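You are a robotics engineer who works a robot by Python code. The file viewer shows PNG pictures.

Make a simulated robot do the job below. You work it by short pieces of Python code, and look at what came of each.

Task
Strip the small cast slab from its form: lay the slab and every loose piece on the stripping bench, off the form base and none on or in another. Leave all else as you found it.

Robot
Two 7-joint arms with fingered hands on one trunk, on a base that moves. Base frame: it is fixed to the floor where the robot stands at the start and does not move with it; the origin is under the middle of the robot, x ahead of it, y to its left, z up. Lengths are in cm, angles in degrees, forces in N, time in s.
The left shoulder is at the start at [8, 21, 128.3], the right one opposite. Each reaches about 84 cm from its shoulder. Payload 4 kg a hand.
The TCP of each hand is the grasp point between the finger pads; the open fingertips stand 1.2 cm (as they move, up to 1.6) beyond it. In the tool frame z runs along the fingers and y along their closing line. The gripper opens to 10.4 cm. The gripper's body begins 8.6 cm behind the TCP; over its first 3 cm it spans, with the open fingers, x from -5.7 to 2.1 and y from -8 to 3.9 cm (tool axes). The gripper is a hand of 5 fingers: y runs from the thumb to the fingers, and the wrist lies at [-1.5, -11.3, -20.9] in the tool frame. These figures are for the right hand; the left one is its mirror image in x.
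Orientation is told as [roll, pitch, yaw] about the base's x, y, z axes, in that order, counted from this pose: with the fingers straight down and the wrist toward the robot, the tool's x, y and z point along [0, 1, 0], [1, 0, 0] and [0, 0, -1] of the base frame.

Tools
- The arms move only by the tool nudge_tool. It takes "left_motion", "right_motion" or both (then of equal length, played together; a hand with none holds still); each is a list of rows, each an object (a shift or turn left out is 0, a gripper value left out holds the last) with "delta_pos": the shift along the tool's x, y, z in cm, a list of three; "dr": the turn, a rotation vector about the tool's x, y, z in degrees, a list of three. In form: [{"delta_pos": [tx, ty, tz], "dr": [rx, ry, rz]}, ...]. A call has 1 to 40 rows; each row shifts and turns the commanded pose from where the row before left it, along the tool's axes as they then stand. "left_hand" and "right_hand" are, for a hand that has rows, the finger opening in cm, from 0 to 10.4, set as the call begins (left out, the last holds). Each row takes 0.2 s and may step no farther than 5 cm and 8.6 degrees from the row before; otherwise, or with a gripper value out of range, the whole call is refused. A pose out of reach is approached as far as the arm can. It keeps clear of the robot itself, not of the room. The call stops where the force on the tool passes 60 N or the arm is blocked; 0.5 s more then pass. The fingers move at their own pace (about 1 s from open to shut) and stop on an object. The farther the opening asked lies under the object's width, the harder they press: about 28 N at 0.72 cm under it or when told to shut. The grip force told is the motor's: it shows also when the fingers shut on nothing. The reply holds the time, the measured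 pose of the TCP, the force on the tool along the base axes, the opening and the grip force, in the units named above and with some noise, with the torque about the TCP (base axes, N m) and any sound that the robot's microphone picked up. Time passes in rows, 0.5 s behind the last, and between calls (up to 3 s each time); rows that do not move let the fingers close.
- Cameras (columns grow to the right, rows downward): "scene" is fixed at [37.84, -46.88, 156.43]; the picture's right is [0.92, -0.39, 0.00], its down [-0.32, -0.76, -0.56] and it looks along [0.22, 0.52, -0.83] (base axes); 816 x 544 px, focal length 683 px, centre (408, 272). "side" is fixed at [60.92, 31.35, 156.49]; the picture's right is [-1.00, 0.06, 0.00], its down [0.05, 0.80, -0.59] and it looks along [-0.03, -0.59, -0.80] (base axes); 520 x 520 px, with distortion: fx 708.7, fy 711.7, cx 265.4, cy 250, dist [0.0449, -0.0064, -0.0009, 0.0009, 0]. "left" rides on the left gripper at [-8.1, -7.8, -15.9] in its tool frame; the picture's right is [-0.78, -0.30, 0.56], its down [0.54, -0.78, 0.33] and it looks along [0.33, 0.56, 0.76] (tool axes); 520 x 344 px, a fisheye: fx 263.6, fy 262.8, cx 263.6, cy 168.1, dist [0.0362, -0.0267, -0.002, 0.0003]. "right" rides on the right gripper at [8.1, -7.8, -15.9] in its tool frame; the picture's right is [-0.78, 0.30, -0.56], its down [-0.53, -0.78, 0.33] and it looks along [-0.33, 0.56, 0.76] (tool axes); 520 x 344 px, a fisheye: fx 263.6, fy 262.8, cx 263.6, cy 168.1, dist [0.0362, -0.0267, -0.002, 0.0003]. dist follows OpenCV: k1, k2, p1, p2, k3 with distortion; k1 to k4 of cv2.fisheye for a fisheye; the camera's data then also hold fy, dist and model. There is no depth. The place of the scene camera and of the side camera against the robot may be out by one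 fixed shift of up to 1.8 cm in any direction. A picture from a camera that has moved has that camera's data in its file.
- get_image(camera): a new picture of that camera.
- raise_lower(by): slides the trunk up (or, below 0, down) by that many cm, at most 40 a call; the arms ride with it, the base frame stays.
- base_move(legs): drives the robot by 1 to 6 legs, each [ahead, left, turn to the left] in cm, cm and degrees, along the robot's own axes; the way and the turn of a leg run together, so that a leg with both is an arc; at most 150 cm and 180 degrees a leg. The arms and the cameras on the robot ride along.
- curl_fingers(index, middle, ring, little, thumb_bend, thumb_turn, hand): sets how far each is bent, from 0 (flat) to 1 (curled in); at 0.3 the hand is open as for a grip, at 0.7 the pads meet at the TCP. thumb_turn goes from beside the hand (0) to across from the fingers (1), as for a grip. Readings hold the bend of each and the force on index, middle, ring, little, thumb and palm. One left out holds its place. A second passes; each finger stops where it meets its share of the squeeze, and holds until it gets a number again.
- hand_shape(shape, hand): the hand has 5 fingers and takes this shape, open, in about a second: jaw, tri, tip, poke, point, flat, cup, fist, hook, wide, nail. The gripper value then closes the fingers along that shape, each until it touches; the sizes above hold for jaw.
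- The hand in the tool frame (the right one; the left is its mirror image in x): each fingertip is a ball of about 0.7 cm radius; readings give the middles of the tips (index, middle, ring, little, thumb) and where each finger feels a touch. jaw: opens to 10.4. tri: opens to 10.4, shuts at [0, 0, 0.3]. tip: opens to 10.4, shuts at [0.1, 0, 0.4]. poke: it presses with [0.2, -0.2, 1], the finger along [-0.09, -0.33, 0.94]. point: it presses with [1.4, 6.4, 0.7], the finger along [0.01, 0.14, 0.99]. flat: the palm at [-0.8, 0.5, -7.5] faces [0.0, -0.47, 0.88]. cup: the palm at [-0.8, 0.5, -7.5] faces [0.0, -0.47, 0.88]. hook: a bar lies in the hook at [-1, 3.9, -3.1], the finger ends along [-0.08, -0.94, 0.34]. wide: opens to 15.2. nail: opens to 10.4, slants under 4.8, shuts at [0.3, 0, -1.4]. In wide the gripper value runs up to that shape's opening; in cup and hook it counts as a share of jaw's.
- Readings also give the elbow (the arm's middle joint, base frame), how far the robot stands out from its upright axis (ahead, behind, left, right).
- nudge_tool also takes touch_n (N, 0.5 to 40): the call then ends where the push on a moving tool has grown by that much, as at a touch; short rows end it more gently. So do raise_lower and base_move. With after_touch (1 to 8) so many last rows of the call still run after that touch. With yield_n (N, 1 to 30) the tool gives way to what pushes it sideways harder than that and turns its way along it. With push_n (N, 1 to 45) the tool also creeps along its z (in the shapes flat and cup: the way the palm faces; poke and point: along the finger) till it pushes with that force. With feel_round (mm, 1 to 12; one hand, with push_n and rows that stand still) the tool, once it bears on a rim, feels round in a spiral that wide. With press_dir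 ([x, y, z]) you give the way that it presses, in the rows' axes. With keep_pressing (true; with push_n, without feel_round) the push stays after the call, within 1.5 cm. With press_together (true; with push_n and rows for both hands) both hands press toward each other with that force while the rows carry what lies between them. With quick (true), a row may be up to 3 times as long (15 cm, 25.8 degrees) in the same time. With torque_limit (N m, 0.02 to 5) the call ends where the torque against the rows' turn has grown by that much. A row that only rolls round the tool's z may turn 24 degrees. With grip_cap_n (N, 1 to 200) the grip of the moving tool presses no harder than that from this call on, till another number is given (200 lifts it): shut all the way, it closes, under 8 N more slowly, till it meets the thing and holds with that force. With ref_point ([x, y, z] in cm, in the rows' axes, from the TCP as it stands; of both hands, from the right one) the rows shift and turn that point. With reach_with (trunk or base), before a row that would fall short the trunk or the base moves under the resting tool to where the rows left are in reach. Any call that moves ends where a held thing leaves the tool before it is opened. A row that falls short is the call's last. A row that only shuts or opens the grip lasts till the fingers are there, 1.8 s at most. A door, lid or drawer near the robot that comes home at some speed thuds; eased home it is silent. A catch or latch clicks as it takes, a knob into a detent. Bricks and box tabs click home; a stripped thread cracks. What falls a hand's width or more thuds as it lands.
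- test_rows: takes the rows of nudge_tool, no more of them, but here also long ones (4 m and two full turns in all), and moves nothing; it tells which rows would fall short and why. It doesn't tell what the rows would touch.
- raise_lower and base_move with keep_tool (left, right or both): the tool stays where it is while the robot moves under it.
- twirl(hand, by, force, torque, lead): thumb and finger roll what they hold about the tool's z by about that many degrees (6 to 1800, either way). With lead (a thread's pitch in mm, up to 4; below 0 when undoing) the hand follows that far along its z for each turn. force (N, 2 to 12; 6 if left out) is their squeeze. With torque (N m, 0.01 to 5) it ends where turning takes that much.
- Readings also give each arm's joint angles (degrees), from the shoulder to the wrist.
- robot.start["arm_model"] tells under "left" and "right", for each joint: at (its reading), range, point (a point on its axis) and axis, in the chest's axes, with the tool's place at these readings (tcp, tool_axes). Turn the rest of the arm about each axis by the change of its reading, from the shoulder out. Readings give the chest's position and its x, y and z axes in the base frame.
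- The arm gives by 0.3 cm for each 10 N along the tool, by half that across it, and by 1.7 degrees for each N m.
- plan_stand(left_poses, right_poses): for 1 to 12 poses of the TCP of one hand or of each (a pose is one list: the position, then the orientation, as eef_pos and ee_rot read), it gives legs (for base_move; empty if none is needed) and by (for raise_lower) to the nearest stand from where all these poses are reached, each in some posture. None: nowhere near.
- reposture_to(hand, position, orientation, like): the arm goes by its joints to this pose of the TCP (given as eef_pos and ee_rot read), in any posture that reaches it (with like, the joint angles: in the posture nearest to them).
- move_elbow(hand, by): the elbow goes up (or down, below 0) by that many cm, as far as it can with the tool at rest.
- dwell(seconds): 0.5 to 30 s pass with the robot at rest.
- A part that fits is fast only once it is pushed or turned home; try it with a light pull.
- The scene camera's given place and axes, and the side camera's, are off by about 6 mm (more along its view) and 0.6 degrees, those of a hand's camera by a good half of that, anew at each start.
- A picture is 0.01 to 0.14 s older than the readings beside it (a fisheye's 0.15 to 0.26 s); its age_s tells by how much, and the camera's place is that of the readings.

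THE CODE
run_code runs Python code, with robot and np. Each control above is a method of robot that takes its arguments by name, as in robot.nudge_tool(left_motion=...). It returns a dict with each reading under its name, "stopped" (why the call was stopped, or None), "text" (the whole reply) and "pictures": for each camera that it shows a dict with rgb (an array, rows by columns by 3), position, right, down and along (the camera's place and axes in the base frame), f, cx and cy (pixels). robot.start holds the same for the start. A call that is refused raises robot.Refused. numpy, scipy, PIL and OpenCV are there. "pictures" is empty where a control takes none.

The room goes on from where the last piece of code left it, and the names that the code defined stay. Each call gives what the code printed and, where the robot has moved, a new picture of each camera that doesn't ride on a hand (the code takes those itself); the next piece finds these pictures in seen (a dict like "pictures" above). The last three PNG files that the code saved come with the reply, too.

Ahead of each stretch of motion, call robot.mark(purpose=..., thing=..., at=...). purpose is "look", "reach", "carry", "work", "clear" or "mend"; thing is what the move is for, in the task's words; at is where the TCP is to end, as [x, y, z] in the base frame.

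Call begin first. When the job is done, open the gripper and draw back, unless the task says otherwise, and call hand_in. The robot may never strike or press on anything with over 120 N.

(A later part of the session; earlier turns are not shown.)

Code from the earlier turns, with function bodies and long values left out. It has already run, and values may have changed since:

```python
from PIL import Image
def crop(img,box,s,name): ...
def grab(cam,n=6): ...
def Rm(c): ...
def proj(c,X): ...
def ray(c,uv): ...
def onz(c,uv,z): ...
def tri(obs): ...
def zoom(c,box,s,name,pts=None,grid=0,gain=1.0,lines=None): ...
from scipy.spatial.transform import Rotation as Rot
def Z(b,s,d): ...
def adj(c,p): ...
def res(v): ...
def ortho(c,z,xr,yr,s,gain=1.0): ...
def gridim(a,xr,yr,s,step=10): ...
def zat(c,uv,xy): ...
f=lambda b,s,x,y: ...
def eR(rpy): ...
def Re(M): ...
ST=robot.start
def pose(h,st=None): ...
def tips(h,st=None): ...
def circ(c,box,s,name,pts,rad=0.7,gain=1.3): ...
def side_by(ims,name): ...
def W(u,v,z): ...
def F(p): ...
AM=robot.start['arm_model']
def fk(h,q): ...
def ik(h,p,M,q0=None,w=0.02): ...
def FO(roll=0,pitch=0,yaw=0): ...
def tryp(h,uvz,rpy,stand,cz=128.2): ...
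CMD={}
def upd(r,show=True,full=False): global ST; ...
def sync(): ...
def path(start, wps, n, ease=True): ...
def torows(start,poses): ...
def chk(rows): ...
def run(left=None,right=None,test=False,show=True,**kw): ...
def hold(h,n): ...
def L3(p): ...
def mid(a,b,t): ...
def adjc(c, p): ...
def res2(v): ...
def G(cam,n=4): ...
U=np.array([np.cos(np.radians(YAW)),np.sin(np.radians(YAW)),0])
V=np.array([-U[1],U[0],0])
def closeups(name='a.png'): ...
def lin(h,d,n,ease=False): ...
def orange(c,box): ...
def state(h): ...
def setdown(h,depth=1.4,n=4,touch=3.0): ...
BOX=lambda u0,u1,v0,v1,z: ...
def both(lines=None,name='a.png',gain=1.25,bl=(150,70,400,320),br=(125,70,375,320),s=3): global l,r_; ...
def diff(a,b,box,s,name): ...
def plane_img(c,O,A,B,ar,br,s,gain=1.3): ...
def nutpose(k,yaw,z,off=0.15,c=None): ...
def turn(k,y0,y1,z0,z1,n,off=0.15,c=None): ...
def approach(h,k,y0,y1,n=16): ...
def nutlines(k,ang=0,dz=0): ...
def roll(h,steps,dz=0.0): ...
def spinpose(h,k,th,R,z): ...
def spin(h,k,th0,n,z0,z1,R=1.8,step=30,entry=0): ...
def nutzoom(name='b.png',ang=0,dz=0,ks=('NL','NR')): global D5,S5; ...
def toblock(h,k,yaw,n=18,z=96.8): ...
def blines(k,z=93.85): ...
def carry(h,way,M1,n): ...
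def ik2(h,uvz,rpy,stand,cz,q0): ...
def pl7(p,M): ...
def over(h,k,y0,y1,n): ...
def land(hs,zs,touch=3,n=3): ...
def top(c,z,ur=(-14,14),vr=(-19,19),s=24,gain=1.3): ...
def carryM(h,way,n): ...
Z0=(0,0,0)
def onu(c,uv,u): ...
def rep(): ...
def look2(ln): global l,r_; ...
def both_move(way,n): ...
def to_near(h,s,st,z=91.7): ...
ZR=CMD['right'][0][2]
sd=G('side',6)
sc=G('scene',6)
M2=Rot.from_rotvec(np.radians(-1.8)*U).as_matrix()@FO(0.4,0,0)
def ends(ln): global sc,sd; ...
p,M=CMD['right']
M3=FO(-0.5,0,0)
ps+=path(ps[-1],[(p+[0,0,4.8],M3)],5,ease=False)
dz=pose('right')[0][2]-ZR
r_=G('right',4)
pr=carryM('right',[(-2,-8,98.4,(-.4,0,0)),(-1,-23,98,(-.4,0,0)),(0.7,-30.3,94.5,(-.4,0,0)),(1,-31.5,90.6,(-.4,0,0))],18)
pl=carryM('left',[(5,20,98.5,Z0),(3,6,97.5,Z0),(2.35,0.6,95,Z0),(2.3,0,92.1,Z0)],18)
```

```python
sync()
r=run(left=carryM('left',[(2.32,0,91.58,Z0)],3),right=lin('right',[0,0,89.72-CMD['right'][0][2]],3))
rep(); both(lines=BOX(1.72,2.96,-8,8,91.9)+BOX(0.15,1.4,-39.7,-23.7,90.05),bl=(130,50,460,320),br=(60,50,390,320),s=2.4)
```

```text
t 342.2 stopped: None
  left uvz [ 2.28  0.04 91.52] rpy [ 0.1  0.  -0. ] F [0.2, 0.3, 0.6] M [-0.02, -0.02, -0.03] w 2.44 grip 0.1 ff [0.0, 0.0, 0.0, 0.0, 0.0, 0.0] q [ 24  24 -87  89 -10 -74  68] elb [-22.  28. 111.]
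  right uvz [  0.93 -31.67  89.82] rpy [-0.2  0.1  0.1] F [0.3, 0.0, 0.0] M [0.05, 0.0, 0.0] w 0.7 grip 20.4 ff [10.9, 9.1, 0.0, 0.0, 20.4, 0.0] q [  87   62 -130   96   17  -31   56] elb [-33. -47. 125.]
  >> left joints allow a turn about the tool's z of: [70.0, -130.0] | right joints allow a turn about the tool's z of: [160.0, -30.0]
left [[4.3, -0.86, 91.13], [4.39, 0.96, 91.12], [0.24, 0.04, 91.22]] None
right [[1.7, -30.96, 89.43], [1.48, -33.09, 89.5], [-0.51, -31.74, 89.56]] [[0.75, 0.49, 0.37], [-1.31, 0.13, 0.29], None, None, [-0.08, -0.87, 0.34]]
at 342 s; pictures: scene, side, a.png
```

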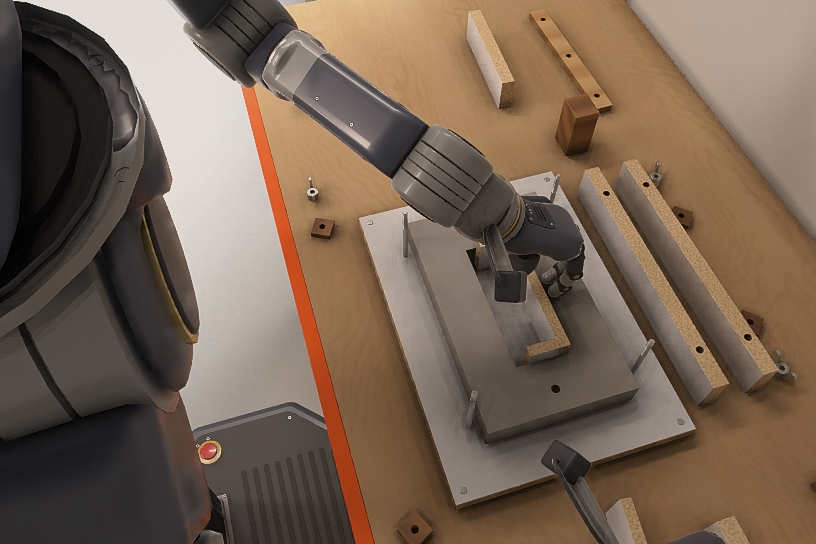

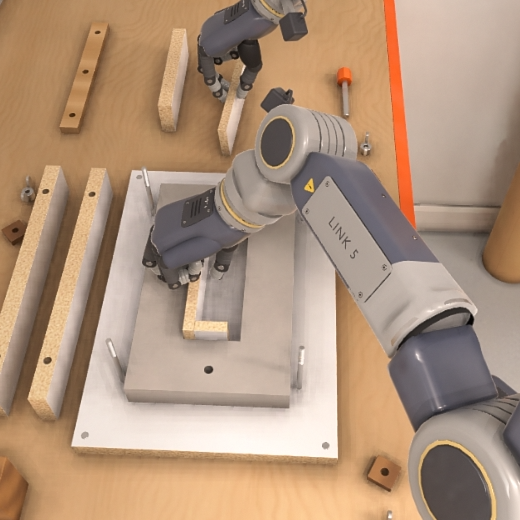

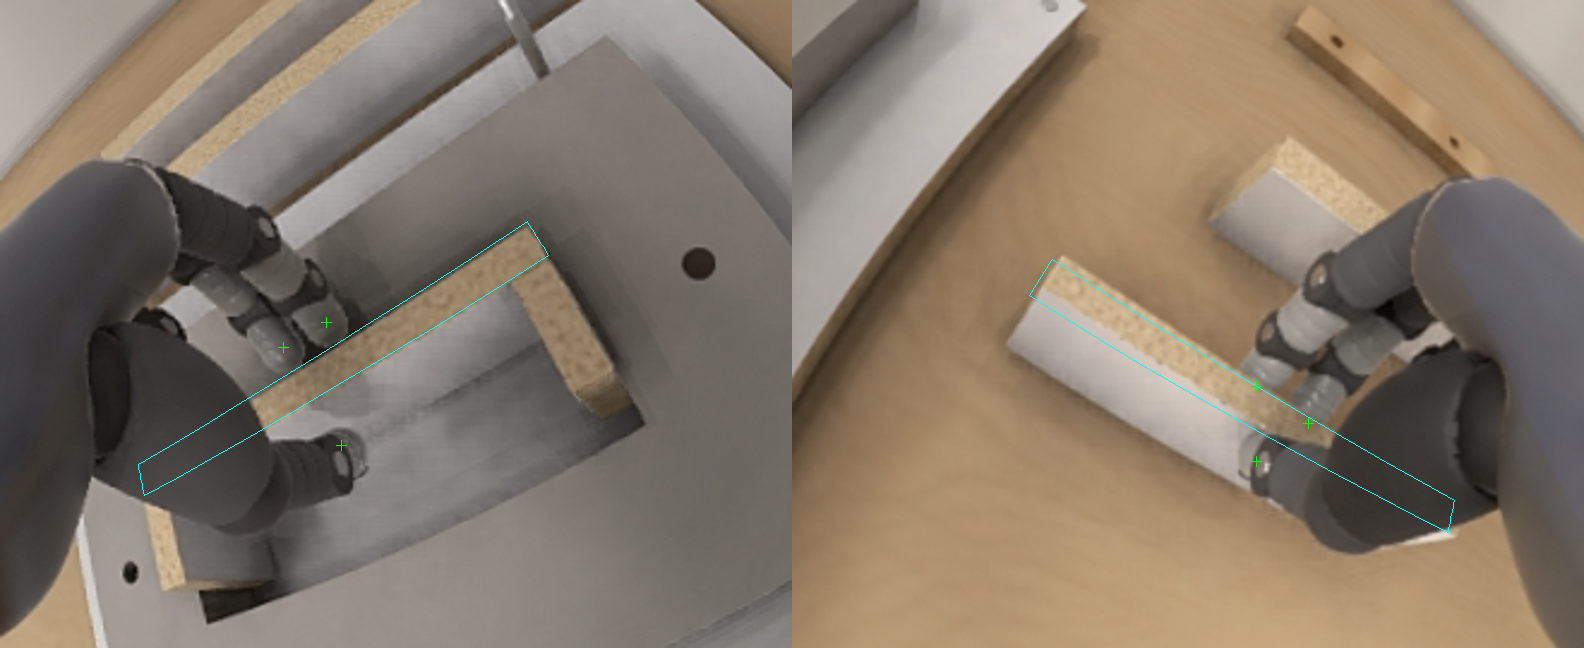

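```python
sync()
r=run(right=lin('right',[0,0,-0.45],3),touch_n=2.5)
sync()
r=run(left=hold('left',1),right=hold('right',1),left_hand=0,right_hand=2.8,grip_cap_n=14)
rep(); both(lines=BOX(1.72,2.96,-8,8,91.9)+BOX(0.15,1.4,-39.7,-23.7,90.05),bl=(130,50,460,320),br=(60,50,390,320),s=2.4)
```

```text
t 343.5 stopped: stopped in row 3 (right hand): the force on the tool changed by as much as was asked; the commanded pose now lies on the row's line, as far along as the tool got
  left uvz [ 2.32  0.03 91.52] rpy [ 0.1  0.  -0. ] F [-0.7, -0.1, 0.6] M [0.03, 0.01, 0.01] w 2.44 grip 0.0 ff [0.0, 0.0, 0.0, 0.1, 0.0, 0.0] q [ 24  24 -87  89 -10 -74  68] elb [-22.  28. 111.]
  right uvz [  1.03 -31.65  89.6 ] rpy [-0.3  0.2  0.1] F [-1.2, -0.2, 0.0] M [-0.03, -0.01, -0.01] w 0.61 grip 19.9 ff [10.9, 9.3, 0.0, 0.0, 20.4, 0.1] q [  87   62 -130   95   17  -31   56] elb [-33. -48. 125.]
  >> right joints allow a turn about the tool's z of: [160.0, -30.0] | stopped in row 3 (right hand): the force on the tool changed by as much as was asked; the commanded pose now lies on the row's line, as far along as the tool got
t 345.0 stopped: None
  left uvz [ 2.29  0.05 91.51] rpy [ 0.1  0.  -0. ] F [-0.4, 0.3, -0.3] M [-0.07, -0.05, 0.01] w 0.71 grip 14.0 ff [8.0, 5.2, 0.0, 0.0, 13.5, 0.1] q [ 24  24 -87  89 -10 -74  68] elb [-22.  29. 111.]
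  right uvz [  1.02 -31.44  89.77] rpy [-0.3  0.1  0.1] F [-0.6, 1.0, -0.5] M [0.03, -0.02, 0.0] w 2.84 grip 0.1 ff [0.1, 0.0, 0.1, 0.0, 0.1, 0.0] q [  87   62 -130   95   17  -31   56] elb [-33. -47. 125.]
  >> left joints allow a turn about the tool's z of: [70.0, -130.0] | right joints allow a turn about the tool's z of: [160.0, -30.0]
left [[3.29, -0.86, 91.05], [3.39, 0.85, 91.12], [1.17, 0.09, 91.14]] [[-0.87, 0.62, 0.41], [0.78, 0.5, 0.33], None, None, [0.06, -0.57, 0.3]]
right [[3.09, -30.53, 89.31], [3.08, -32.31, 89.42], [-1.21, -31.41, 89.42]] None
at 345 s; pictures: scene, side, a.png
```

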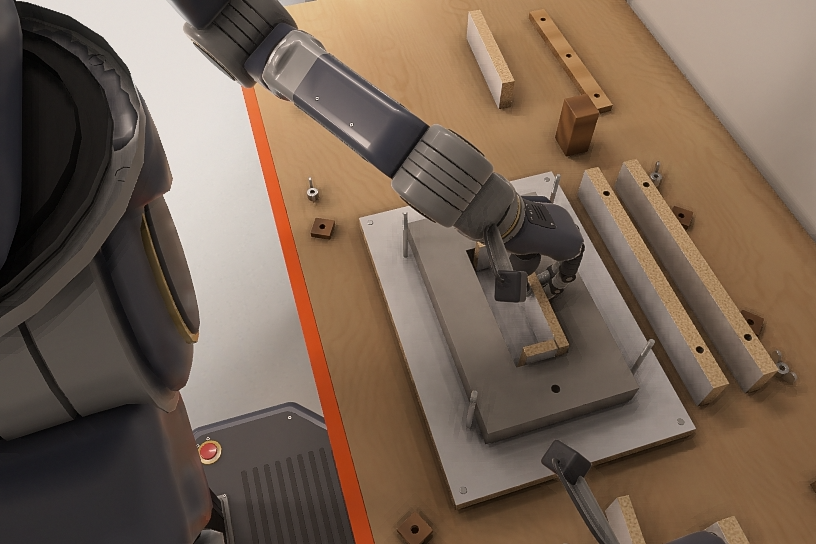

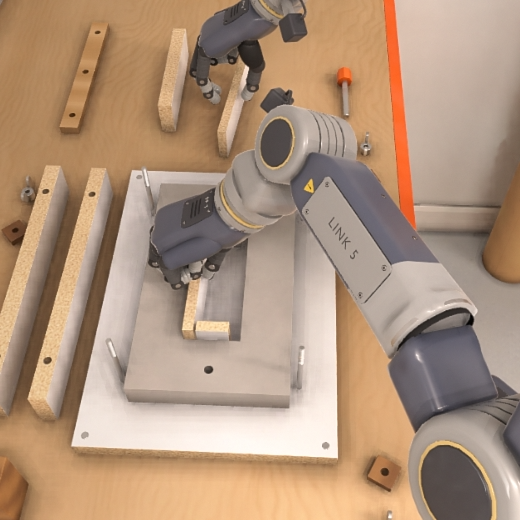

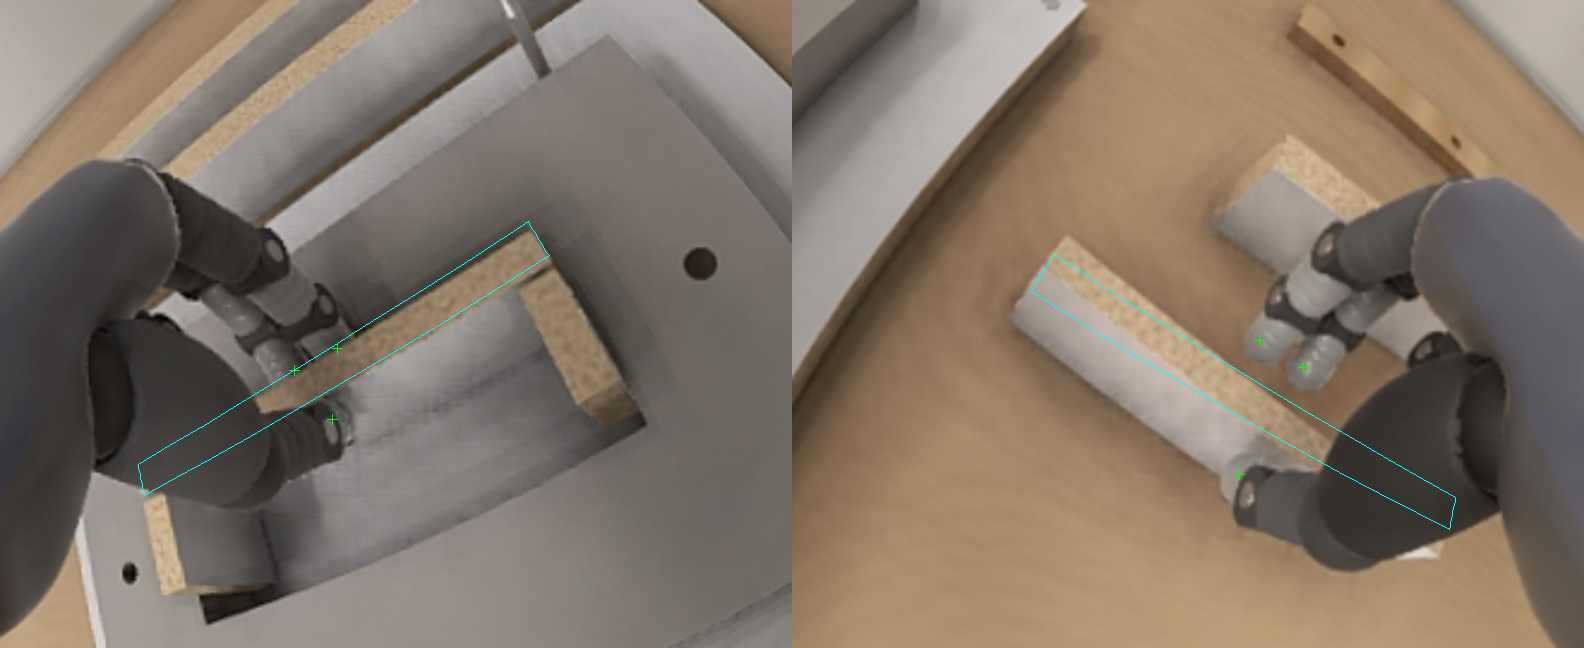

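```python
sync(); ZL=CMD['left'][0][2]
robot.mark(purpose='work',thing='far core board',at=L3(CMD['left'][0]+[0,0,6.4]))
pl=lin('left',[0,0,2.4],8); pl+=path(pl[-1],[(pl[-1][0]+[0,0,4],pl[-1][1])],9,ease=False)
pr=lin('right',[0,0,7.5],17)
r=run(left=pl,right=pr,touch_n=4)
dz=pose('left')[0][2]-ZL; print(dz); rep(); ends(BOX(1.65,2.9,-8,8,91.9+dz))
l=G('left',4); zoom(l,(130,50,460,320),3.4,'a.png',gain=1.3,pts=tips('left')[[0,1,4]],lines=BOX(1.65,2.9,-8,8,91.9+dz))
```

```text
t 348.8 stopped: None
  left uvz [ 2.27 -0.05 97.87] rpy [ 0.1  0.  -0. ] F [-0.3, -0.5, -0.1] M [0.01, 0.01, 0.0] w 0.54 grip 14.0 ff [7.7, 5.7, 0.0, 0.0, 13.3, 0.0] q [ 21  28 -82  98  -5 -85  64] elb [-20.  29. 111.]
  right uvz [  0.95 -31.51  97.16] rpy [-0.3  0.1  0.1] F [-0.1, -0.4, -0.1] M [-0.02, 0.0, 0.01] w 2.84 grip 0.2 ff [0.0, 0.1, 0.0, 0.0, 0.0, 0.0] q [  87   73 -125  107   27  -36   55] elb [-33. -49. 131.]
  >> left joints allow a turn about the tool's z of: [230.0, -50.0] | right joints allow a turn about the tool's z of: [140.0, -30.0]
6.359999999999999
left [[3.27, -0.91, 97.37], [3.36, 0.82, 97.53], [1.15, -0.01, 97.5]] [[-0.87, 0.59, 0.41], [0.87, 0.7, 0.29], None, None, [-0.02, -0.66, 0.29]]
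right [[3.02, -30.6, 96.7], [3.01, -32.38, 96.81], [-1.28, -31.47, 96.81]] None
at 349 s; pictures: scene, side, b.png, a.png
```

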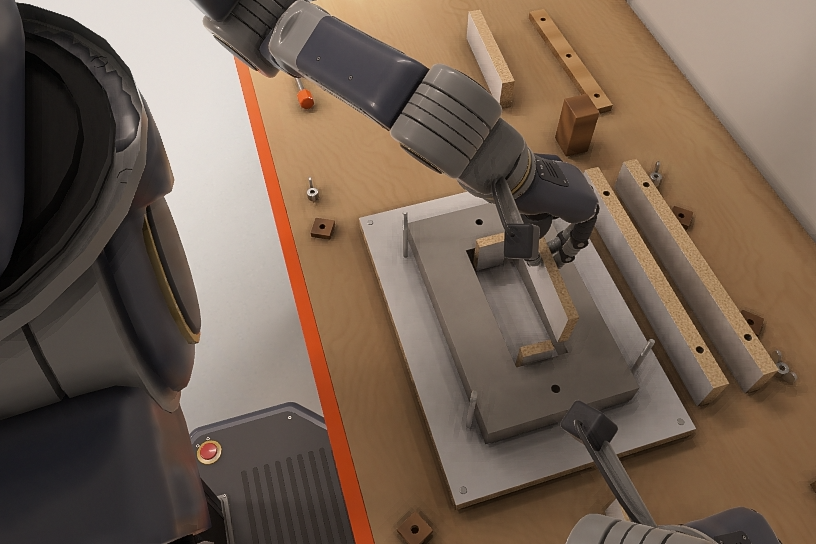

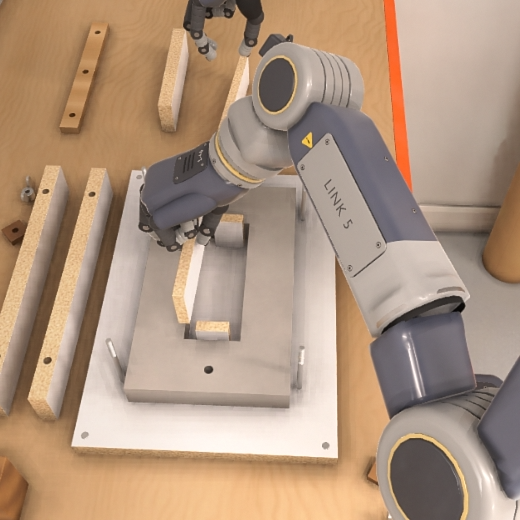

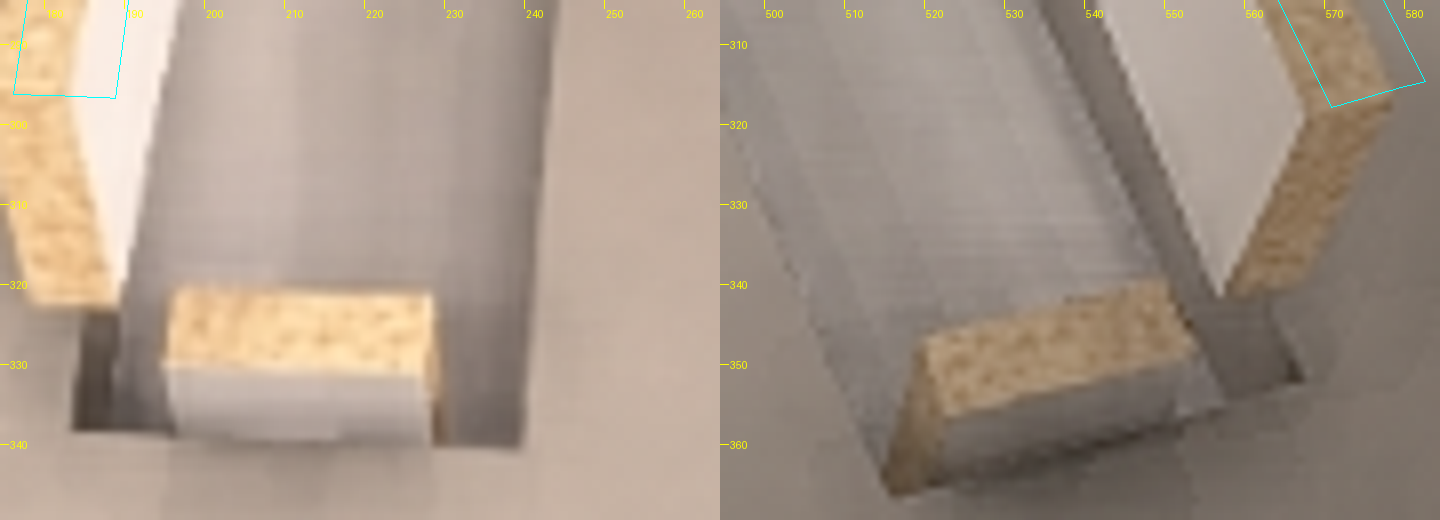

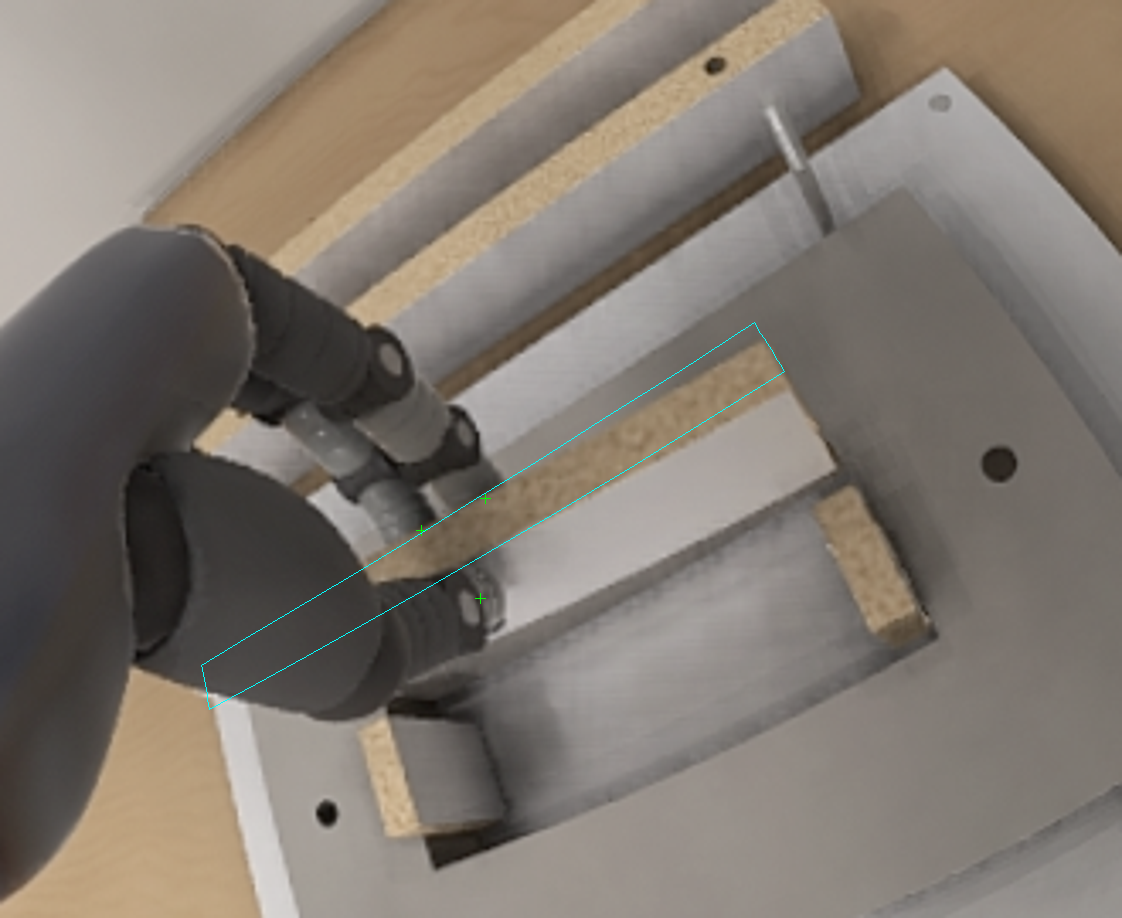

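```python
SL=np.array([F(onz(sd,uv,91.9)) for uv in [(195.5,320.3),(228.5,321.2),(228,331),(195,330)]]); print(SL,SL.mean(0))
SR=np.array([F(onz(sc,uv,91.9)) for uv in [(519.5,346.5),(549.5,339),(553.5,349),(522.5,356.5)]]); print(SR,SR.mean(0))
SR2=np.array([F(onz(l,(130+x/3.4,50+y/3.4),91.9)) for x,y in [(815,503),(858,484),(915,612),(872,634)]]); print(SR2,SR2.mean(0))
sync()
pl=carryM('left',[(2.5,10,98.8,Z0),(5,23,99,(0,0,1)),(15,36,98.5,(0,0,3)),(19.4,39,95,(0,0,3)),(19.7,39.2,90.4,(0,0,3))],21)
ur,vr=SR.mean(0)[:2]
pr=carryM('right',[(0.5,-25,98,(0,0,28)),(0,-15,98,(0,0,68)),(ur,vr-.6,95.3,(0,0,90)),(ur,vr,92.1,(0,0,90))],21)
run(left=pl,right=pr,test=True)
```

```text
[[ 1.68  6.83 91.9 ]
 [-1.83  6.78 91.9 ]
 [-1.87  7.97 91.9 ]
 [ 1.6   8.   91.9 ]] [-0.1   7.39 91.9 ]
[[-2.31 -6.66 91.9 ]
 [ 1.1  -6.77 91.9 ]
 [ 1.02 -7.99 91.9 ]
 [-2.45 -7.85 91.9 ]] [-0.66 -7.32 91.9 ]
[[ 1.08 -6.86 91.9 ]
 [ 0.92 -8.03 91.9 ]
 [-2.57 -7.75 91.9 ]
 [-2.51 -6.6  91.9 ]] [-0.77 -7.31 91.9 ]
{'left_motion': (np.float64(3.21), np.float64(0.38)), 'right_motion': (np.float64(2.03), np.float64(5.9))}
every row is in reach
left fingertips at the last pose, as now bent (base frame): [[88.2, 21.0, 89.8], [88.3, 22.8, 90.0], [86.8, 24.6, 96.9], [86.9, 25.7, 97.4], [86.1, 22.0, 90.0]]
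right fingertips at the last pose, as now bent (base frame): [[61.7, -20.3, 91.6], [63.5, -20.4, 91.6], [64.8, -23.4, 97.5], [65.9, -23.7, 98.2], [62.2, -24.6, 91.7]]
at 349 s; pictures: scene, side
```

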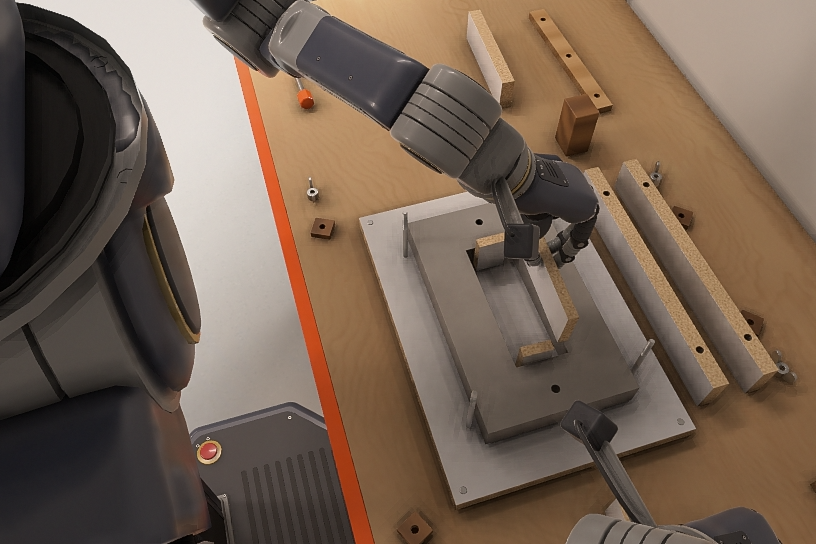

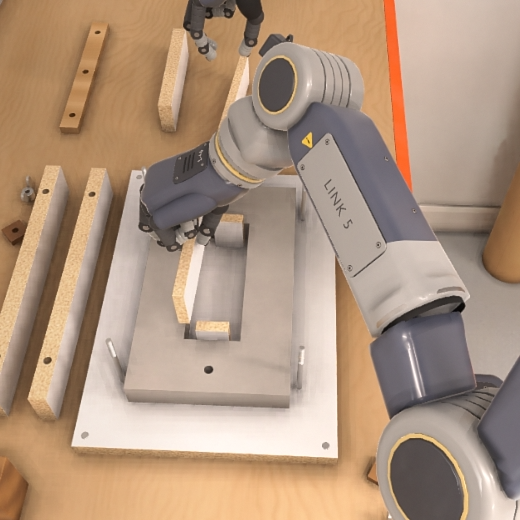

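```python
robot.mark(purpose='carry',thing='far core board',at=L3(W(19.7,39.2,89.65)))
ur,vr=-0.7,-7.32
pr=carryM('right',[(0.5,-25,98,(0,0,28)),(0,-15,98,(0,0,66)),(ur,vr-.6,95.3,(0,0,87)),(ur,vr,92.2,(0,0,87))],21)
r=run(left=pl,right=pr)
SRB=BOX(-2.42,1.02,-7.94,-6.7,91.9)
rep(); both(lines=SRB,bl=(90,30,480,330),br=(90,50,420,320),s=2.3)
```

```text
t 354.2 stopped: None
  left uvz [19.63 39.47 90.73] rpy [-0.3 -0.2  2.9] F [-0.2, -0.3, -0.2] M [-0.01, -0.06, -0.01] w 0.54 grip 14.1 ff [8.4, 5.2, 0.1, 0.0, 13.5, 0.1] q [ 57  52 -86  54  52 -35   8] elb [-21.  43. 120.]
  right uvz [-0.68 -7.44 92.  ] rpy [ 0.1  0.  87. ] F [-0.5, 0.1, -1.2] M [0.0, -0.01, 0.02] w 2.84 grip 0.1 ff [0.0, 0.0, 0.0, 0.0, 0.0, 0.1] q [  26   87 -147   86    4   15   65] elb [ -6. -34. 138.]
  >> left joints allow a turn about the tool's z of: [50.0, -100.0] | right joints allow a turn about the tool's z of: [160.0, -270.0]
left [[20.66, 38.62, 90.35], [20.69, 40.37, 90.37], [18.51, 39.45, 90.36]] [[-0.89, 0.5, 0.4], [1.08, 0.73, 0.32], None, None, [0.0, -0.51, 0.33]]
right [[-1.48, -5.33, 91.55], [0.3, -5.43, 91.65], [-0.84, -9.67, 91.65]] None
at 354 s; pictures: scene, side, a.png
```

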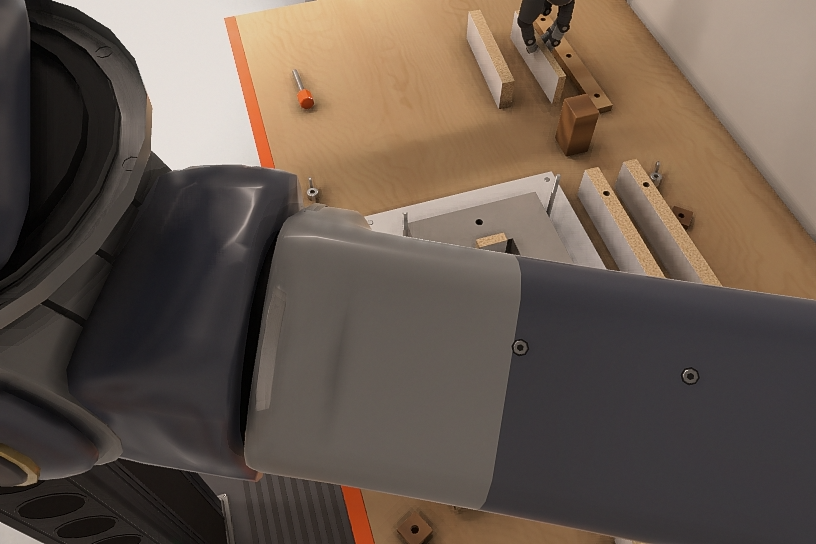

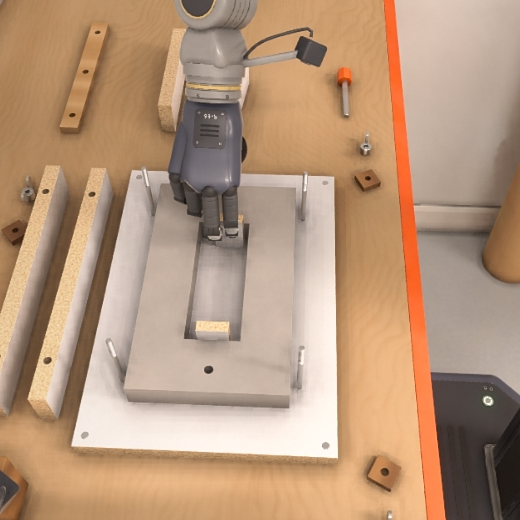

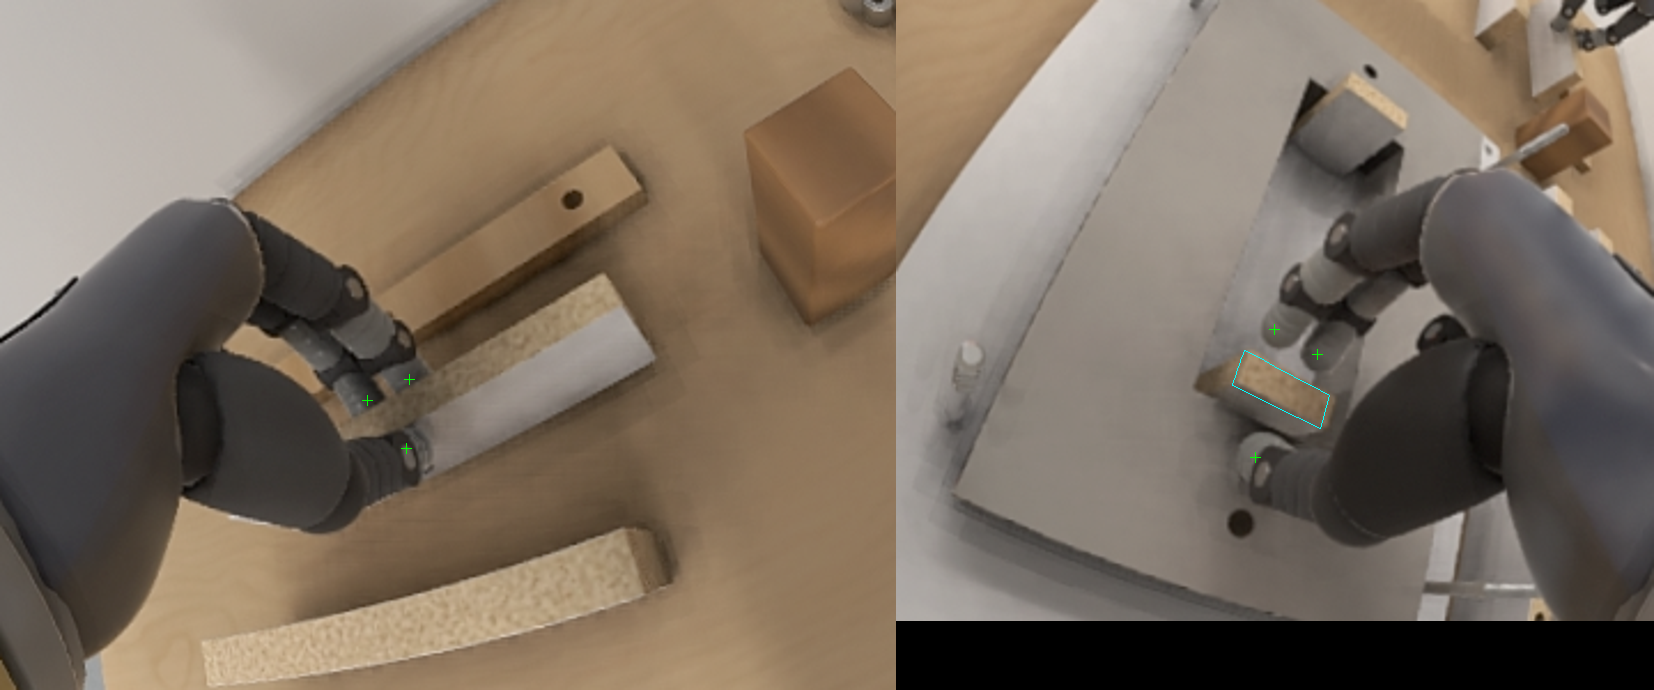

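```python
sync()
r=run(left=lin('left',[0,0,89.52-CMD['left'][0][2]],4),right=carryM('right',[(-0.7,-7.3,91.55,(0,0,87))],4),touch_n=3)
rep()
```

```text
t 355.6 stopped: stopped in row 4 (left hand): the force on the tool changed by as much as was asked; the commanded pose now lies on the row's line, as far along as the tool got
  left uvz [19.66 39.31 89.62] rpy [-0.3 -0.2  2.8] F [-0.3, -0.3, 1.1] M [0.0, 0.04, -0.03] w 0.54 grip 14.2 ff [8.3, 5.4, 0.0, 0.1, 14.0, 0.0] q [ 56  52 -85  52  52 -34   7] elb [-21.  42. 120.]
  right uvz [-0.58 -7.25 91.71] rpy [ 0.1  0.  87. ] F [0.9, 0.9, 0.4] M [0.02, -0.03, -0.04] w 2.84 grip 0.1 ff [0.1, 0.0, 0.0, 0.0, 0.0, 0.1] q [  26   86 -147   86    4   15   65] elb [ -6. -34. 138.]
  >> left joints allow a turn about the tool's z of: [0.0, -100.0] | right joints allow a turn about the tool's z of: [200.0, -270.0] | stopped in row 4 (left hand): the force on the tool changed by as much as was asked; the commanded pose now lies on the row's line, as far along as the tool got
left [[20.7, 38.46, 89.24], [20.67, 40.36, 89.16], [18.54, 39.29, 89.25]] [[-0.92, 0.62, 0.42], [0.94, 0.6, 0.25], None, None, [-0.03, -0.67, 0.28]]
right [[-1.38, -5.14, 91.26], [0.4, -5.24, 91.36], [-0.74, -9.48, 91.36]] None
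at 356 s; pictures: scene, side
```

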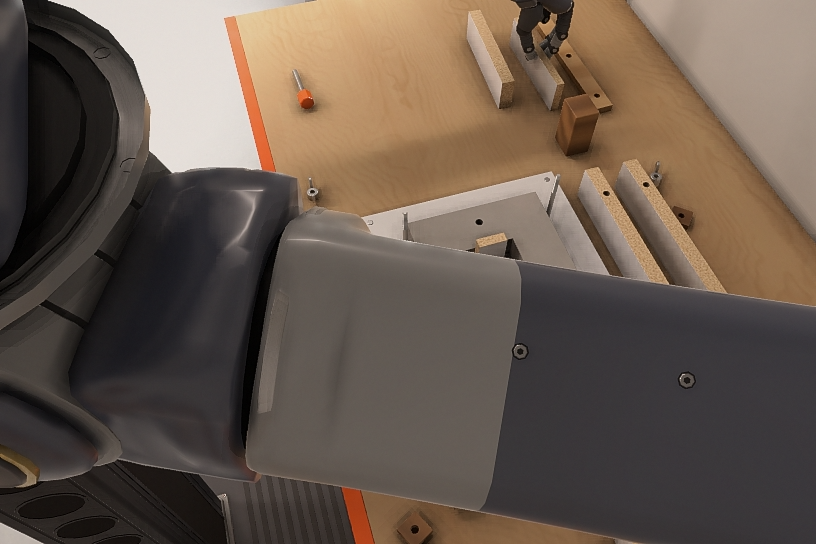

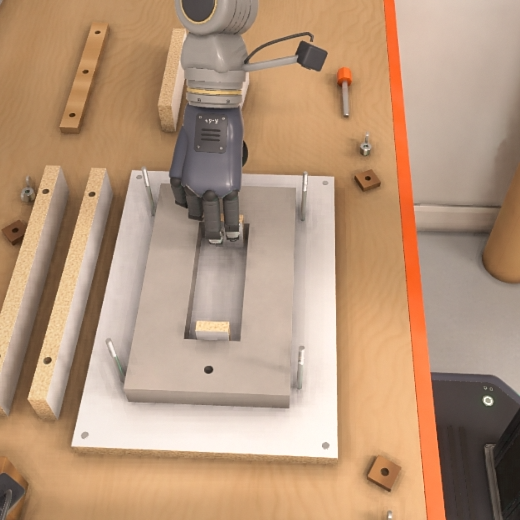

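```python
sync()
robot.mark(purpose='reach',thing='right short core board',at=L3(W(-0.68,-7.27,91.52)))
pr=carryM('right',[(-0.68,-7.27,91.52,(0,0,87))],1)*6
pl=hold('left',3)+lin('left',[0,0,4],3)
r=run(left=pl,right=pr,left_hand=2.8,right_hand=0,grip_cap_n=11)
rep(); both(lines=SRB,bl=(90,30,480,330),br=(90,50,420,320),s=2.3)
```

```text
t 357.3 stopped: None
  left uvz [19.75 39.2  93.7 ] rpy [-0.3 -0.2  2.9] F [0.4, 1.0, 1.2] M [0.0, 0.03, 0.01] w 2.64 grip 0.1 ff [0.0, 0.0, 0.0, 0.0, 0.0, 0.0] q [ 59  54 -84  60  50 -40  10] elb [-22.  44. 120.]
  right uvz [-0.7  -7.29 91.58] rpy [ 0.1  0.  87. ] F [-0.4, 0.5, -0.3] M [0.03, 0.02, 0.0] w 0.86 grip 10.5 ff [5.1, 5.1, 0.0, 0.1, 9.6, 0.1] q [  26   86 -147   86    4   15   65] elb [ -6. -34. 138.]
  >> left joints allow a turn about the tool's z of: [60.0, -100.0] | right joints allow a turn about the tool's z of: [200.0, -270.0]
left [[21.97, 38.44, 93.35], [21.73, 40.15, 93.22], [17.53, 39.09, 93.45]] None
right [[-1.52, -6.41, 91.19], [0.24, -6.36, 91.17], [-0.74, -8.5, 91.27]] [[0.82, 0.46, 0.44], [-0.9, 0.48, 0.43], None, None, [-0.07, -0.63, 0.21]]
at 357 s; pictures: scene, side, a.png
```

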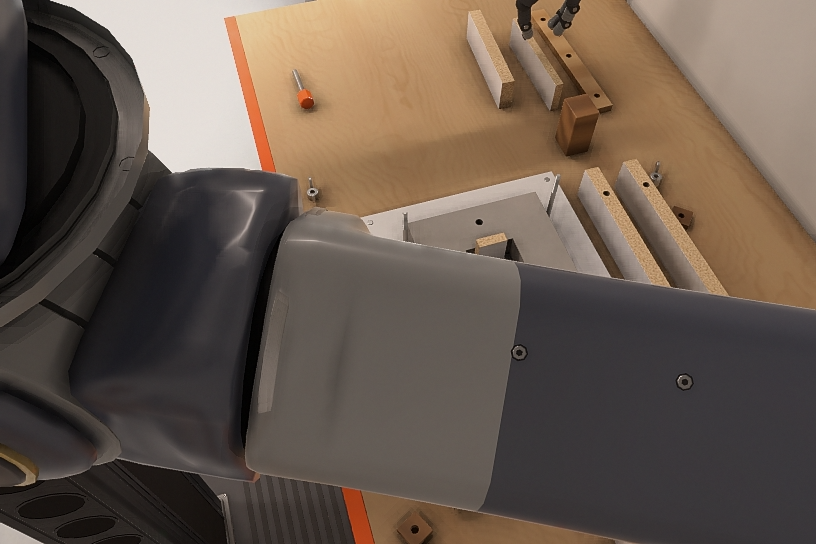

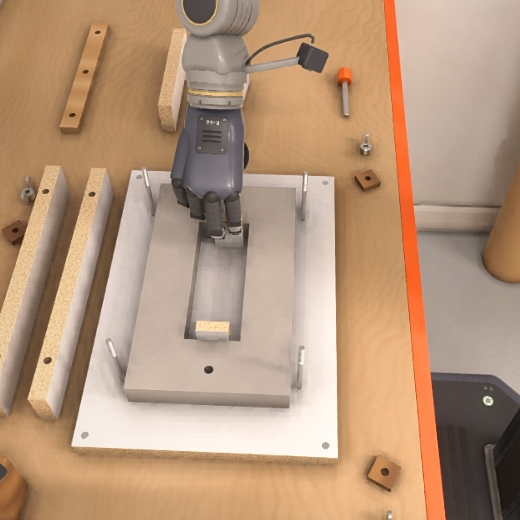

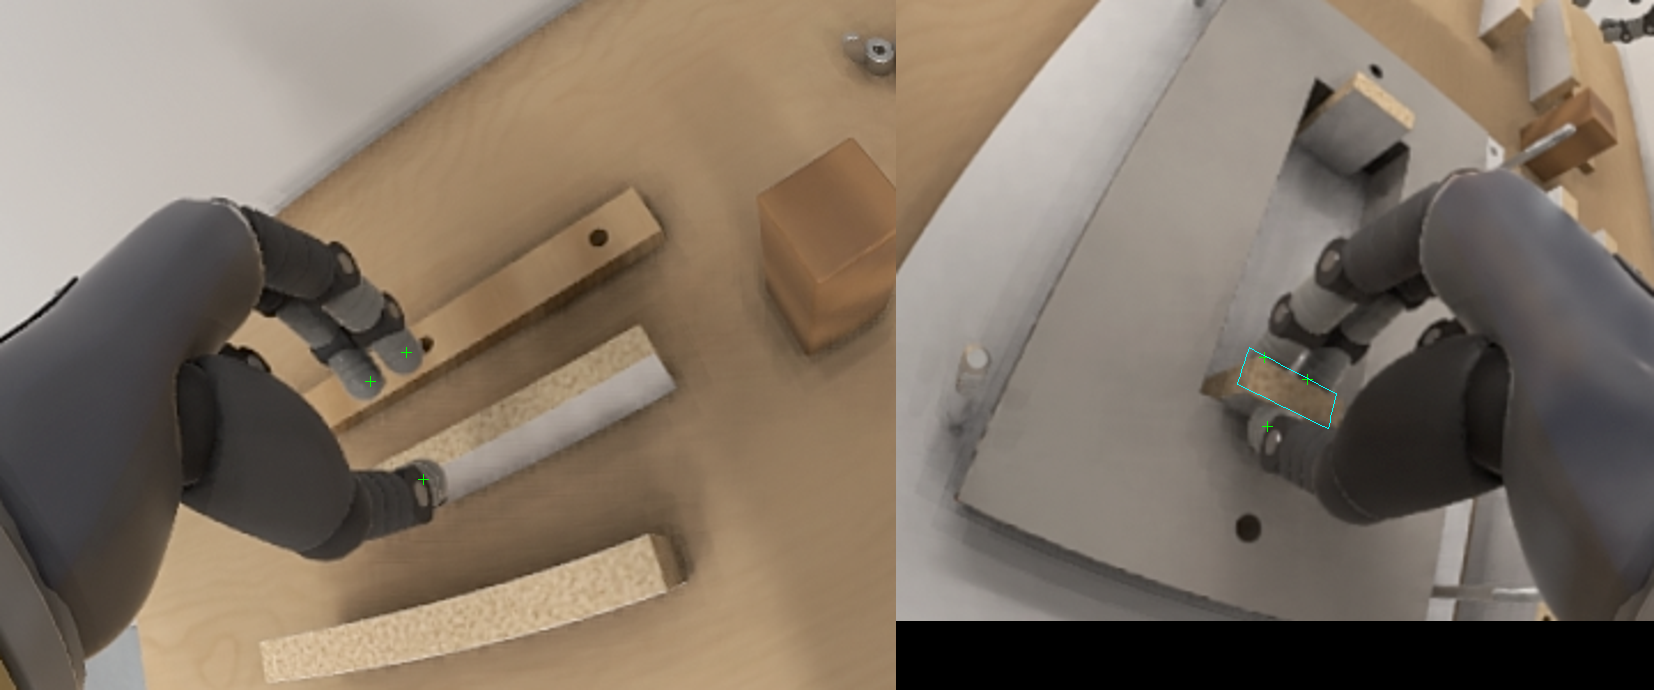

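```python
sync(); ZR=CMD['right'][0][2]
pr=carryM('right',[(-0.7,-7.1,93.5,(0,0,87)),(-0.8,-7.4,96.3,(0,0,87)),(-2,-13,97.5,(0,0,87)),(-4.5,-23,95.5,(0,0,87)),(-5.5,-26,90.5,(0,0,87))],22)
pl=carryM('left',[(17,35,98,(0,0,-10)),(6,21,99,(0,0,-55)),(0.4,10,97,(0,0,-88)),(-0.1,7.4,94.5,(0,0,-90)),(-0.1,7.35,92.2,(0,0,-90))],22)
run(left=pl,right=pr,test=True)
```

```text
{'left_motion': (np.float64(2.47), np.float64(6.13)), 'right_motion': (np.float64(1.8), np.float64(0.04))}
every row is in reach
left fingertips at the last pose, as now bent (base frame): [[63.2, -9.8, 91.5], [64.9, -10.0, 91.5], [66.9, -7.4, 97.6], [68.1, -7.4, 98.2], [64.5, -5.6, 91.7]]
right fingertips at the last pose, as now bent (base frame): [[54.9, -39.4, 90.1], [56.7, -39.6, 90.1], [58.0, -41.6, 96.5], [58.9, -41.8, 97.0], [55.4, -41.7, 90.2]]
at 357 s; pictures: scene, side
```

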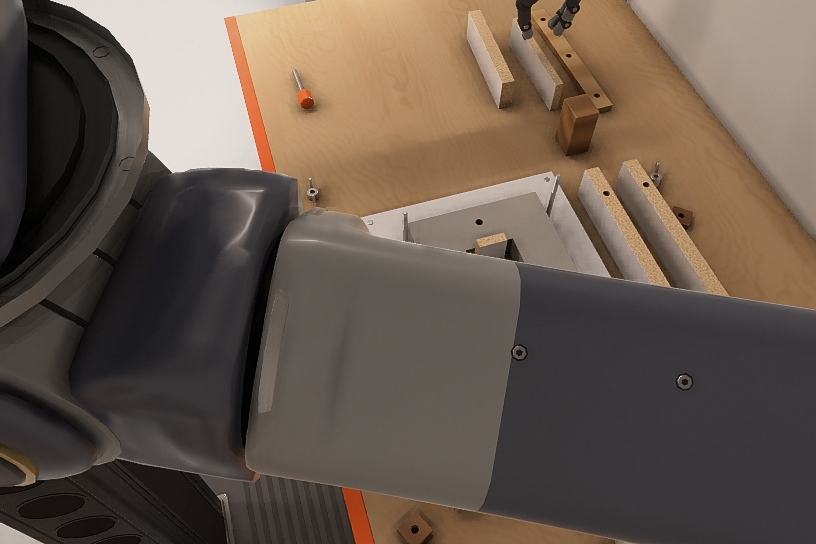

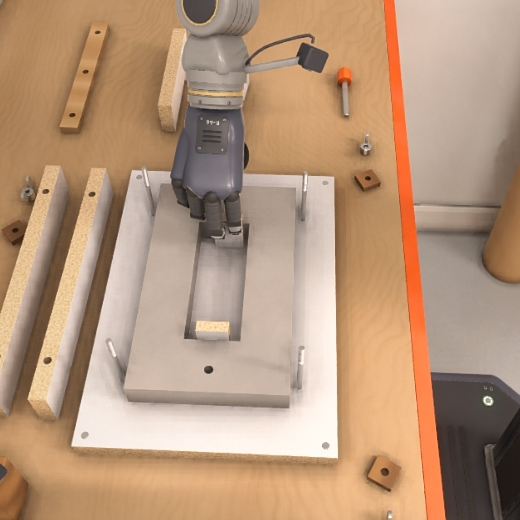

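```python
print(AM['right']['range'])
cz=ST['chest position'][2]; print(cz, F(np.array(ST['chest position'])))
stand=F(np.array(ST['chest position']))[:2]
def tryq(h,uvz,rpy,stand,cz,q0):
    p=np.array(uvz,float)-np.array([stand[0],stand[1],cz]); q,e=ik(h,p,eR(rpy),q0=q0); pts=fk(h,q)[2]+np.array([stand[0],stand[1],cz])
    print(h[0],uvz,rpy,'err %.2f'%e,np.round(q).astype(int),'elbow',np.round(pts[3])); return q
q0=ST['right_joint angles']
for uvz in [(-.7,-7.3,97),(-5.5,-26,89.7),(0,-11,88.8),(0,-11,98.3),(-1.5,0,98.3),(-1.5,10,98),(-1.5,25,98),(-1.5,25,87)]:
    tryq('right',uvz,(0,0,90),stand,cz,q0); tryp('right',uvz,(0,0,90),stand,cz)
for uvz in [(0,11,88.8),(0,11,98.3),(-1.5,22,98.3),(-1.5,32,98),(-1.5,47,98),(-1.5,47,87)]:
    tryp('left',uvz,(0,0,-90),stand,cz)
```

```text
[[-107.0, 107.0], [-66.0, 124.0], [-147.0, 147.0], [2.0, 147.0], [-164.0, 164.0], [-115.0, 115.0], [-172.0, 172.0]]
138.22 [-40.05   1.   138.22]
r (-0.7, -7.3, 97) (0, 0, 90) err 0.00 [  54   53 -101   92  -97   59  124] elbow [-19. -41. 121.]
r (-0.7, -7.3, 97) (0, 0, 90) err 0.00 [ 55  38 -87  92  69 -74 -60] elbow [-23. -36. 114.]
r (-5.5, -26, 89.7) (0, 0, 90) err 0.00 [  80   59 -117   80  -77   59   84] elbow [-30. -46. 124.]
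r (-5.5, -26, 89.7) (0, 0, 90) err 0.00 [  71   14  -49   80   45 -103 -109] elbow [-32. -26. 109.]
r (0, -11, 88.8) (0, 0, 90) err 0.00 [  57   45 -102   77  -96   57  106] elbow [-22. -39. 117.]
r (0, -11, 88.8) (0, 0, 90) err 0.00 [ 56  24 -75  77  60 -77 -81] elbow [-27. -31. 111.]
r (0, -11, 98.3) (0, 0, 90) err 0.00 [  58   59 -103   92  -89   59  119] elbow [-20. -43. 123.]
r (0, -11, 98.3) (0, 0, 90) err 0.00 [ 60  43 -88  92  76 -74 -63] elbow [-24. -39. 116.]
r (-1.5, 0, 98.3) (0, 0, 90) err 0.00 [  42   46  -92   93 -109   62  136] elbow [-17. -36. 118.]
r (-1.5, 0, 98.3) (0, 0, 90) err 0.00 [ 41  36 -81  93  63 -72 -49] elbow [-20. -33. 114.]
r (-1.5, 10, 98) (0, 0, 90) err 0.00 [   1   92 -136   84  -38   11  128] elbow [ -2. -22. 141.]
r (-1.5, 10, 98) (0, 0, 90) err 0.00 [ 13  34 -66  84  54 -69 -40] elbow [-17. -26. 113.]
r (-1.5, 25, 98) (0, 0, 90) err 0.00 [ -17   54  -70   58 -115   51  154] elbow [ -9. -15. 120.]
r (-1.5, 25, 98) (0, 0, 90) err 0.00 [-27  43 -39  58  46 -62 -35] elbow [-15. -12. 115.]
r (-1.5, 25, 87) (0, 0, 90) err 0.00 [-24  55 -89  37 -86  31 137] elbow [ -9. -12. 121.]
r (-1.5, 25, 87) (0, 0, 90) err 0.00 [-40  39 -16  37  41 -49 -55] elbow [-19.  -9. 114.]
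l (0, 11, 88.8) (0, 0, -90) err 0.00 [ 53  24 -76  78  60 -74 -78] elbow [-27.  33. 111.]
l (0, 11, 98.3) (0, 0, -90) err 0.00 [ 56  43 -88  92  75 -73 -60] elbow [-23.  40. 116.]
l (-1.5, 22, 98.3) (0, 0, -90) err 0.00 [ 74  51 -95  91  87 -75 -76] elbow [-28.  45. 120.]
l (-1.5, 32, 98) (0, 0, -90) err 0.00 [ 80  57 -93  80  95 -81 -91] elbow [-30.  47. 122.]
l (-1.5, 47, 98) (0, 0, -90) err 0.00 [  76   64  -86   51  100  -93 -116] elbow [-28.  49. 125.]
l (-1.5, 47, 87) (0, 0, -90) err 0.00 [  64   52  -68   28   83  -89 -132] elbow [-24.  44. 119.]
at 357 s; pictures: none, as the robot has not moved
```

```python
robot.mark(purpose='carry',thing='right short core board',at=L3(W(-5.5,-26,89.7)))
r=upd(robot.move_elbow(hand='right',by=-18))
rep(); r_=G('right',3); zoom(r_,(90,50,420,320),3,'a.png',gain=1.3,pts=tips('right')[[0,1,4]],lines=SRB)
```

```text
t 359.6 stopped: None
  left uvz [19.71 39.17 93.71] rpy [-0.3 -0.2  2.8] F [-0.1, 0.2, -0.1] M [0.01, -0.02, -0.01] w 2.64 grip 0.0 ff [0.0, 0.0, 0.0, 0.0, 0.0, 0.0] q [ 59  55 -85  59  51 -40  10] elb [-21.  44. 121.]
  right uvz [-0.72 -7.3  91.6 ] rpy [ 0.1  0.  87. ] F [0.4, 1.8, 0.0] M [0.0, 0.02, 0.07] w 0.81 grip 10.9 ff [4.8, 5.5, 0.0, 0.0, 9.2, 0.0] q [  53   51 -107   86  -97   50  121] elb [-20. -40. 120.]
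left [[21.92, 38.41, 93.36], [21.68, 40.12, 93.23], [17.48, 39.06, 93.46]] None
right [[-1.54, -6.41, 91.21], [0.22, -6.36, 91.19], [-0.76, -8.51, 91.29]] [[0.89, 0.48, 0.43], [-0.91, 0.52, 0.45], None, None, [0.01, -0.59, 0.24]]
at 360 s; pictures: scene, side, a.png
```

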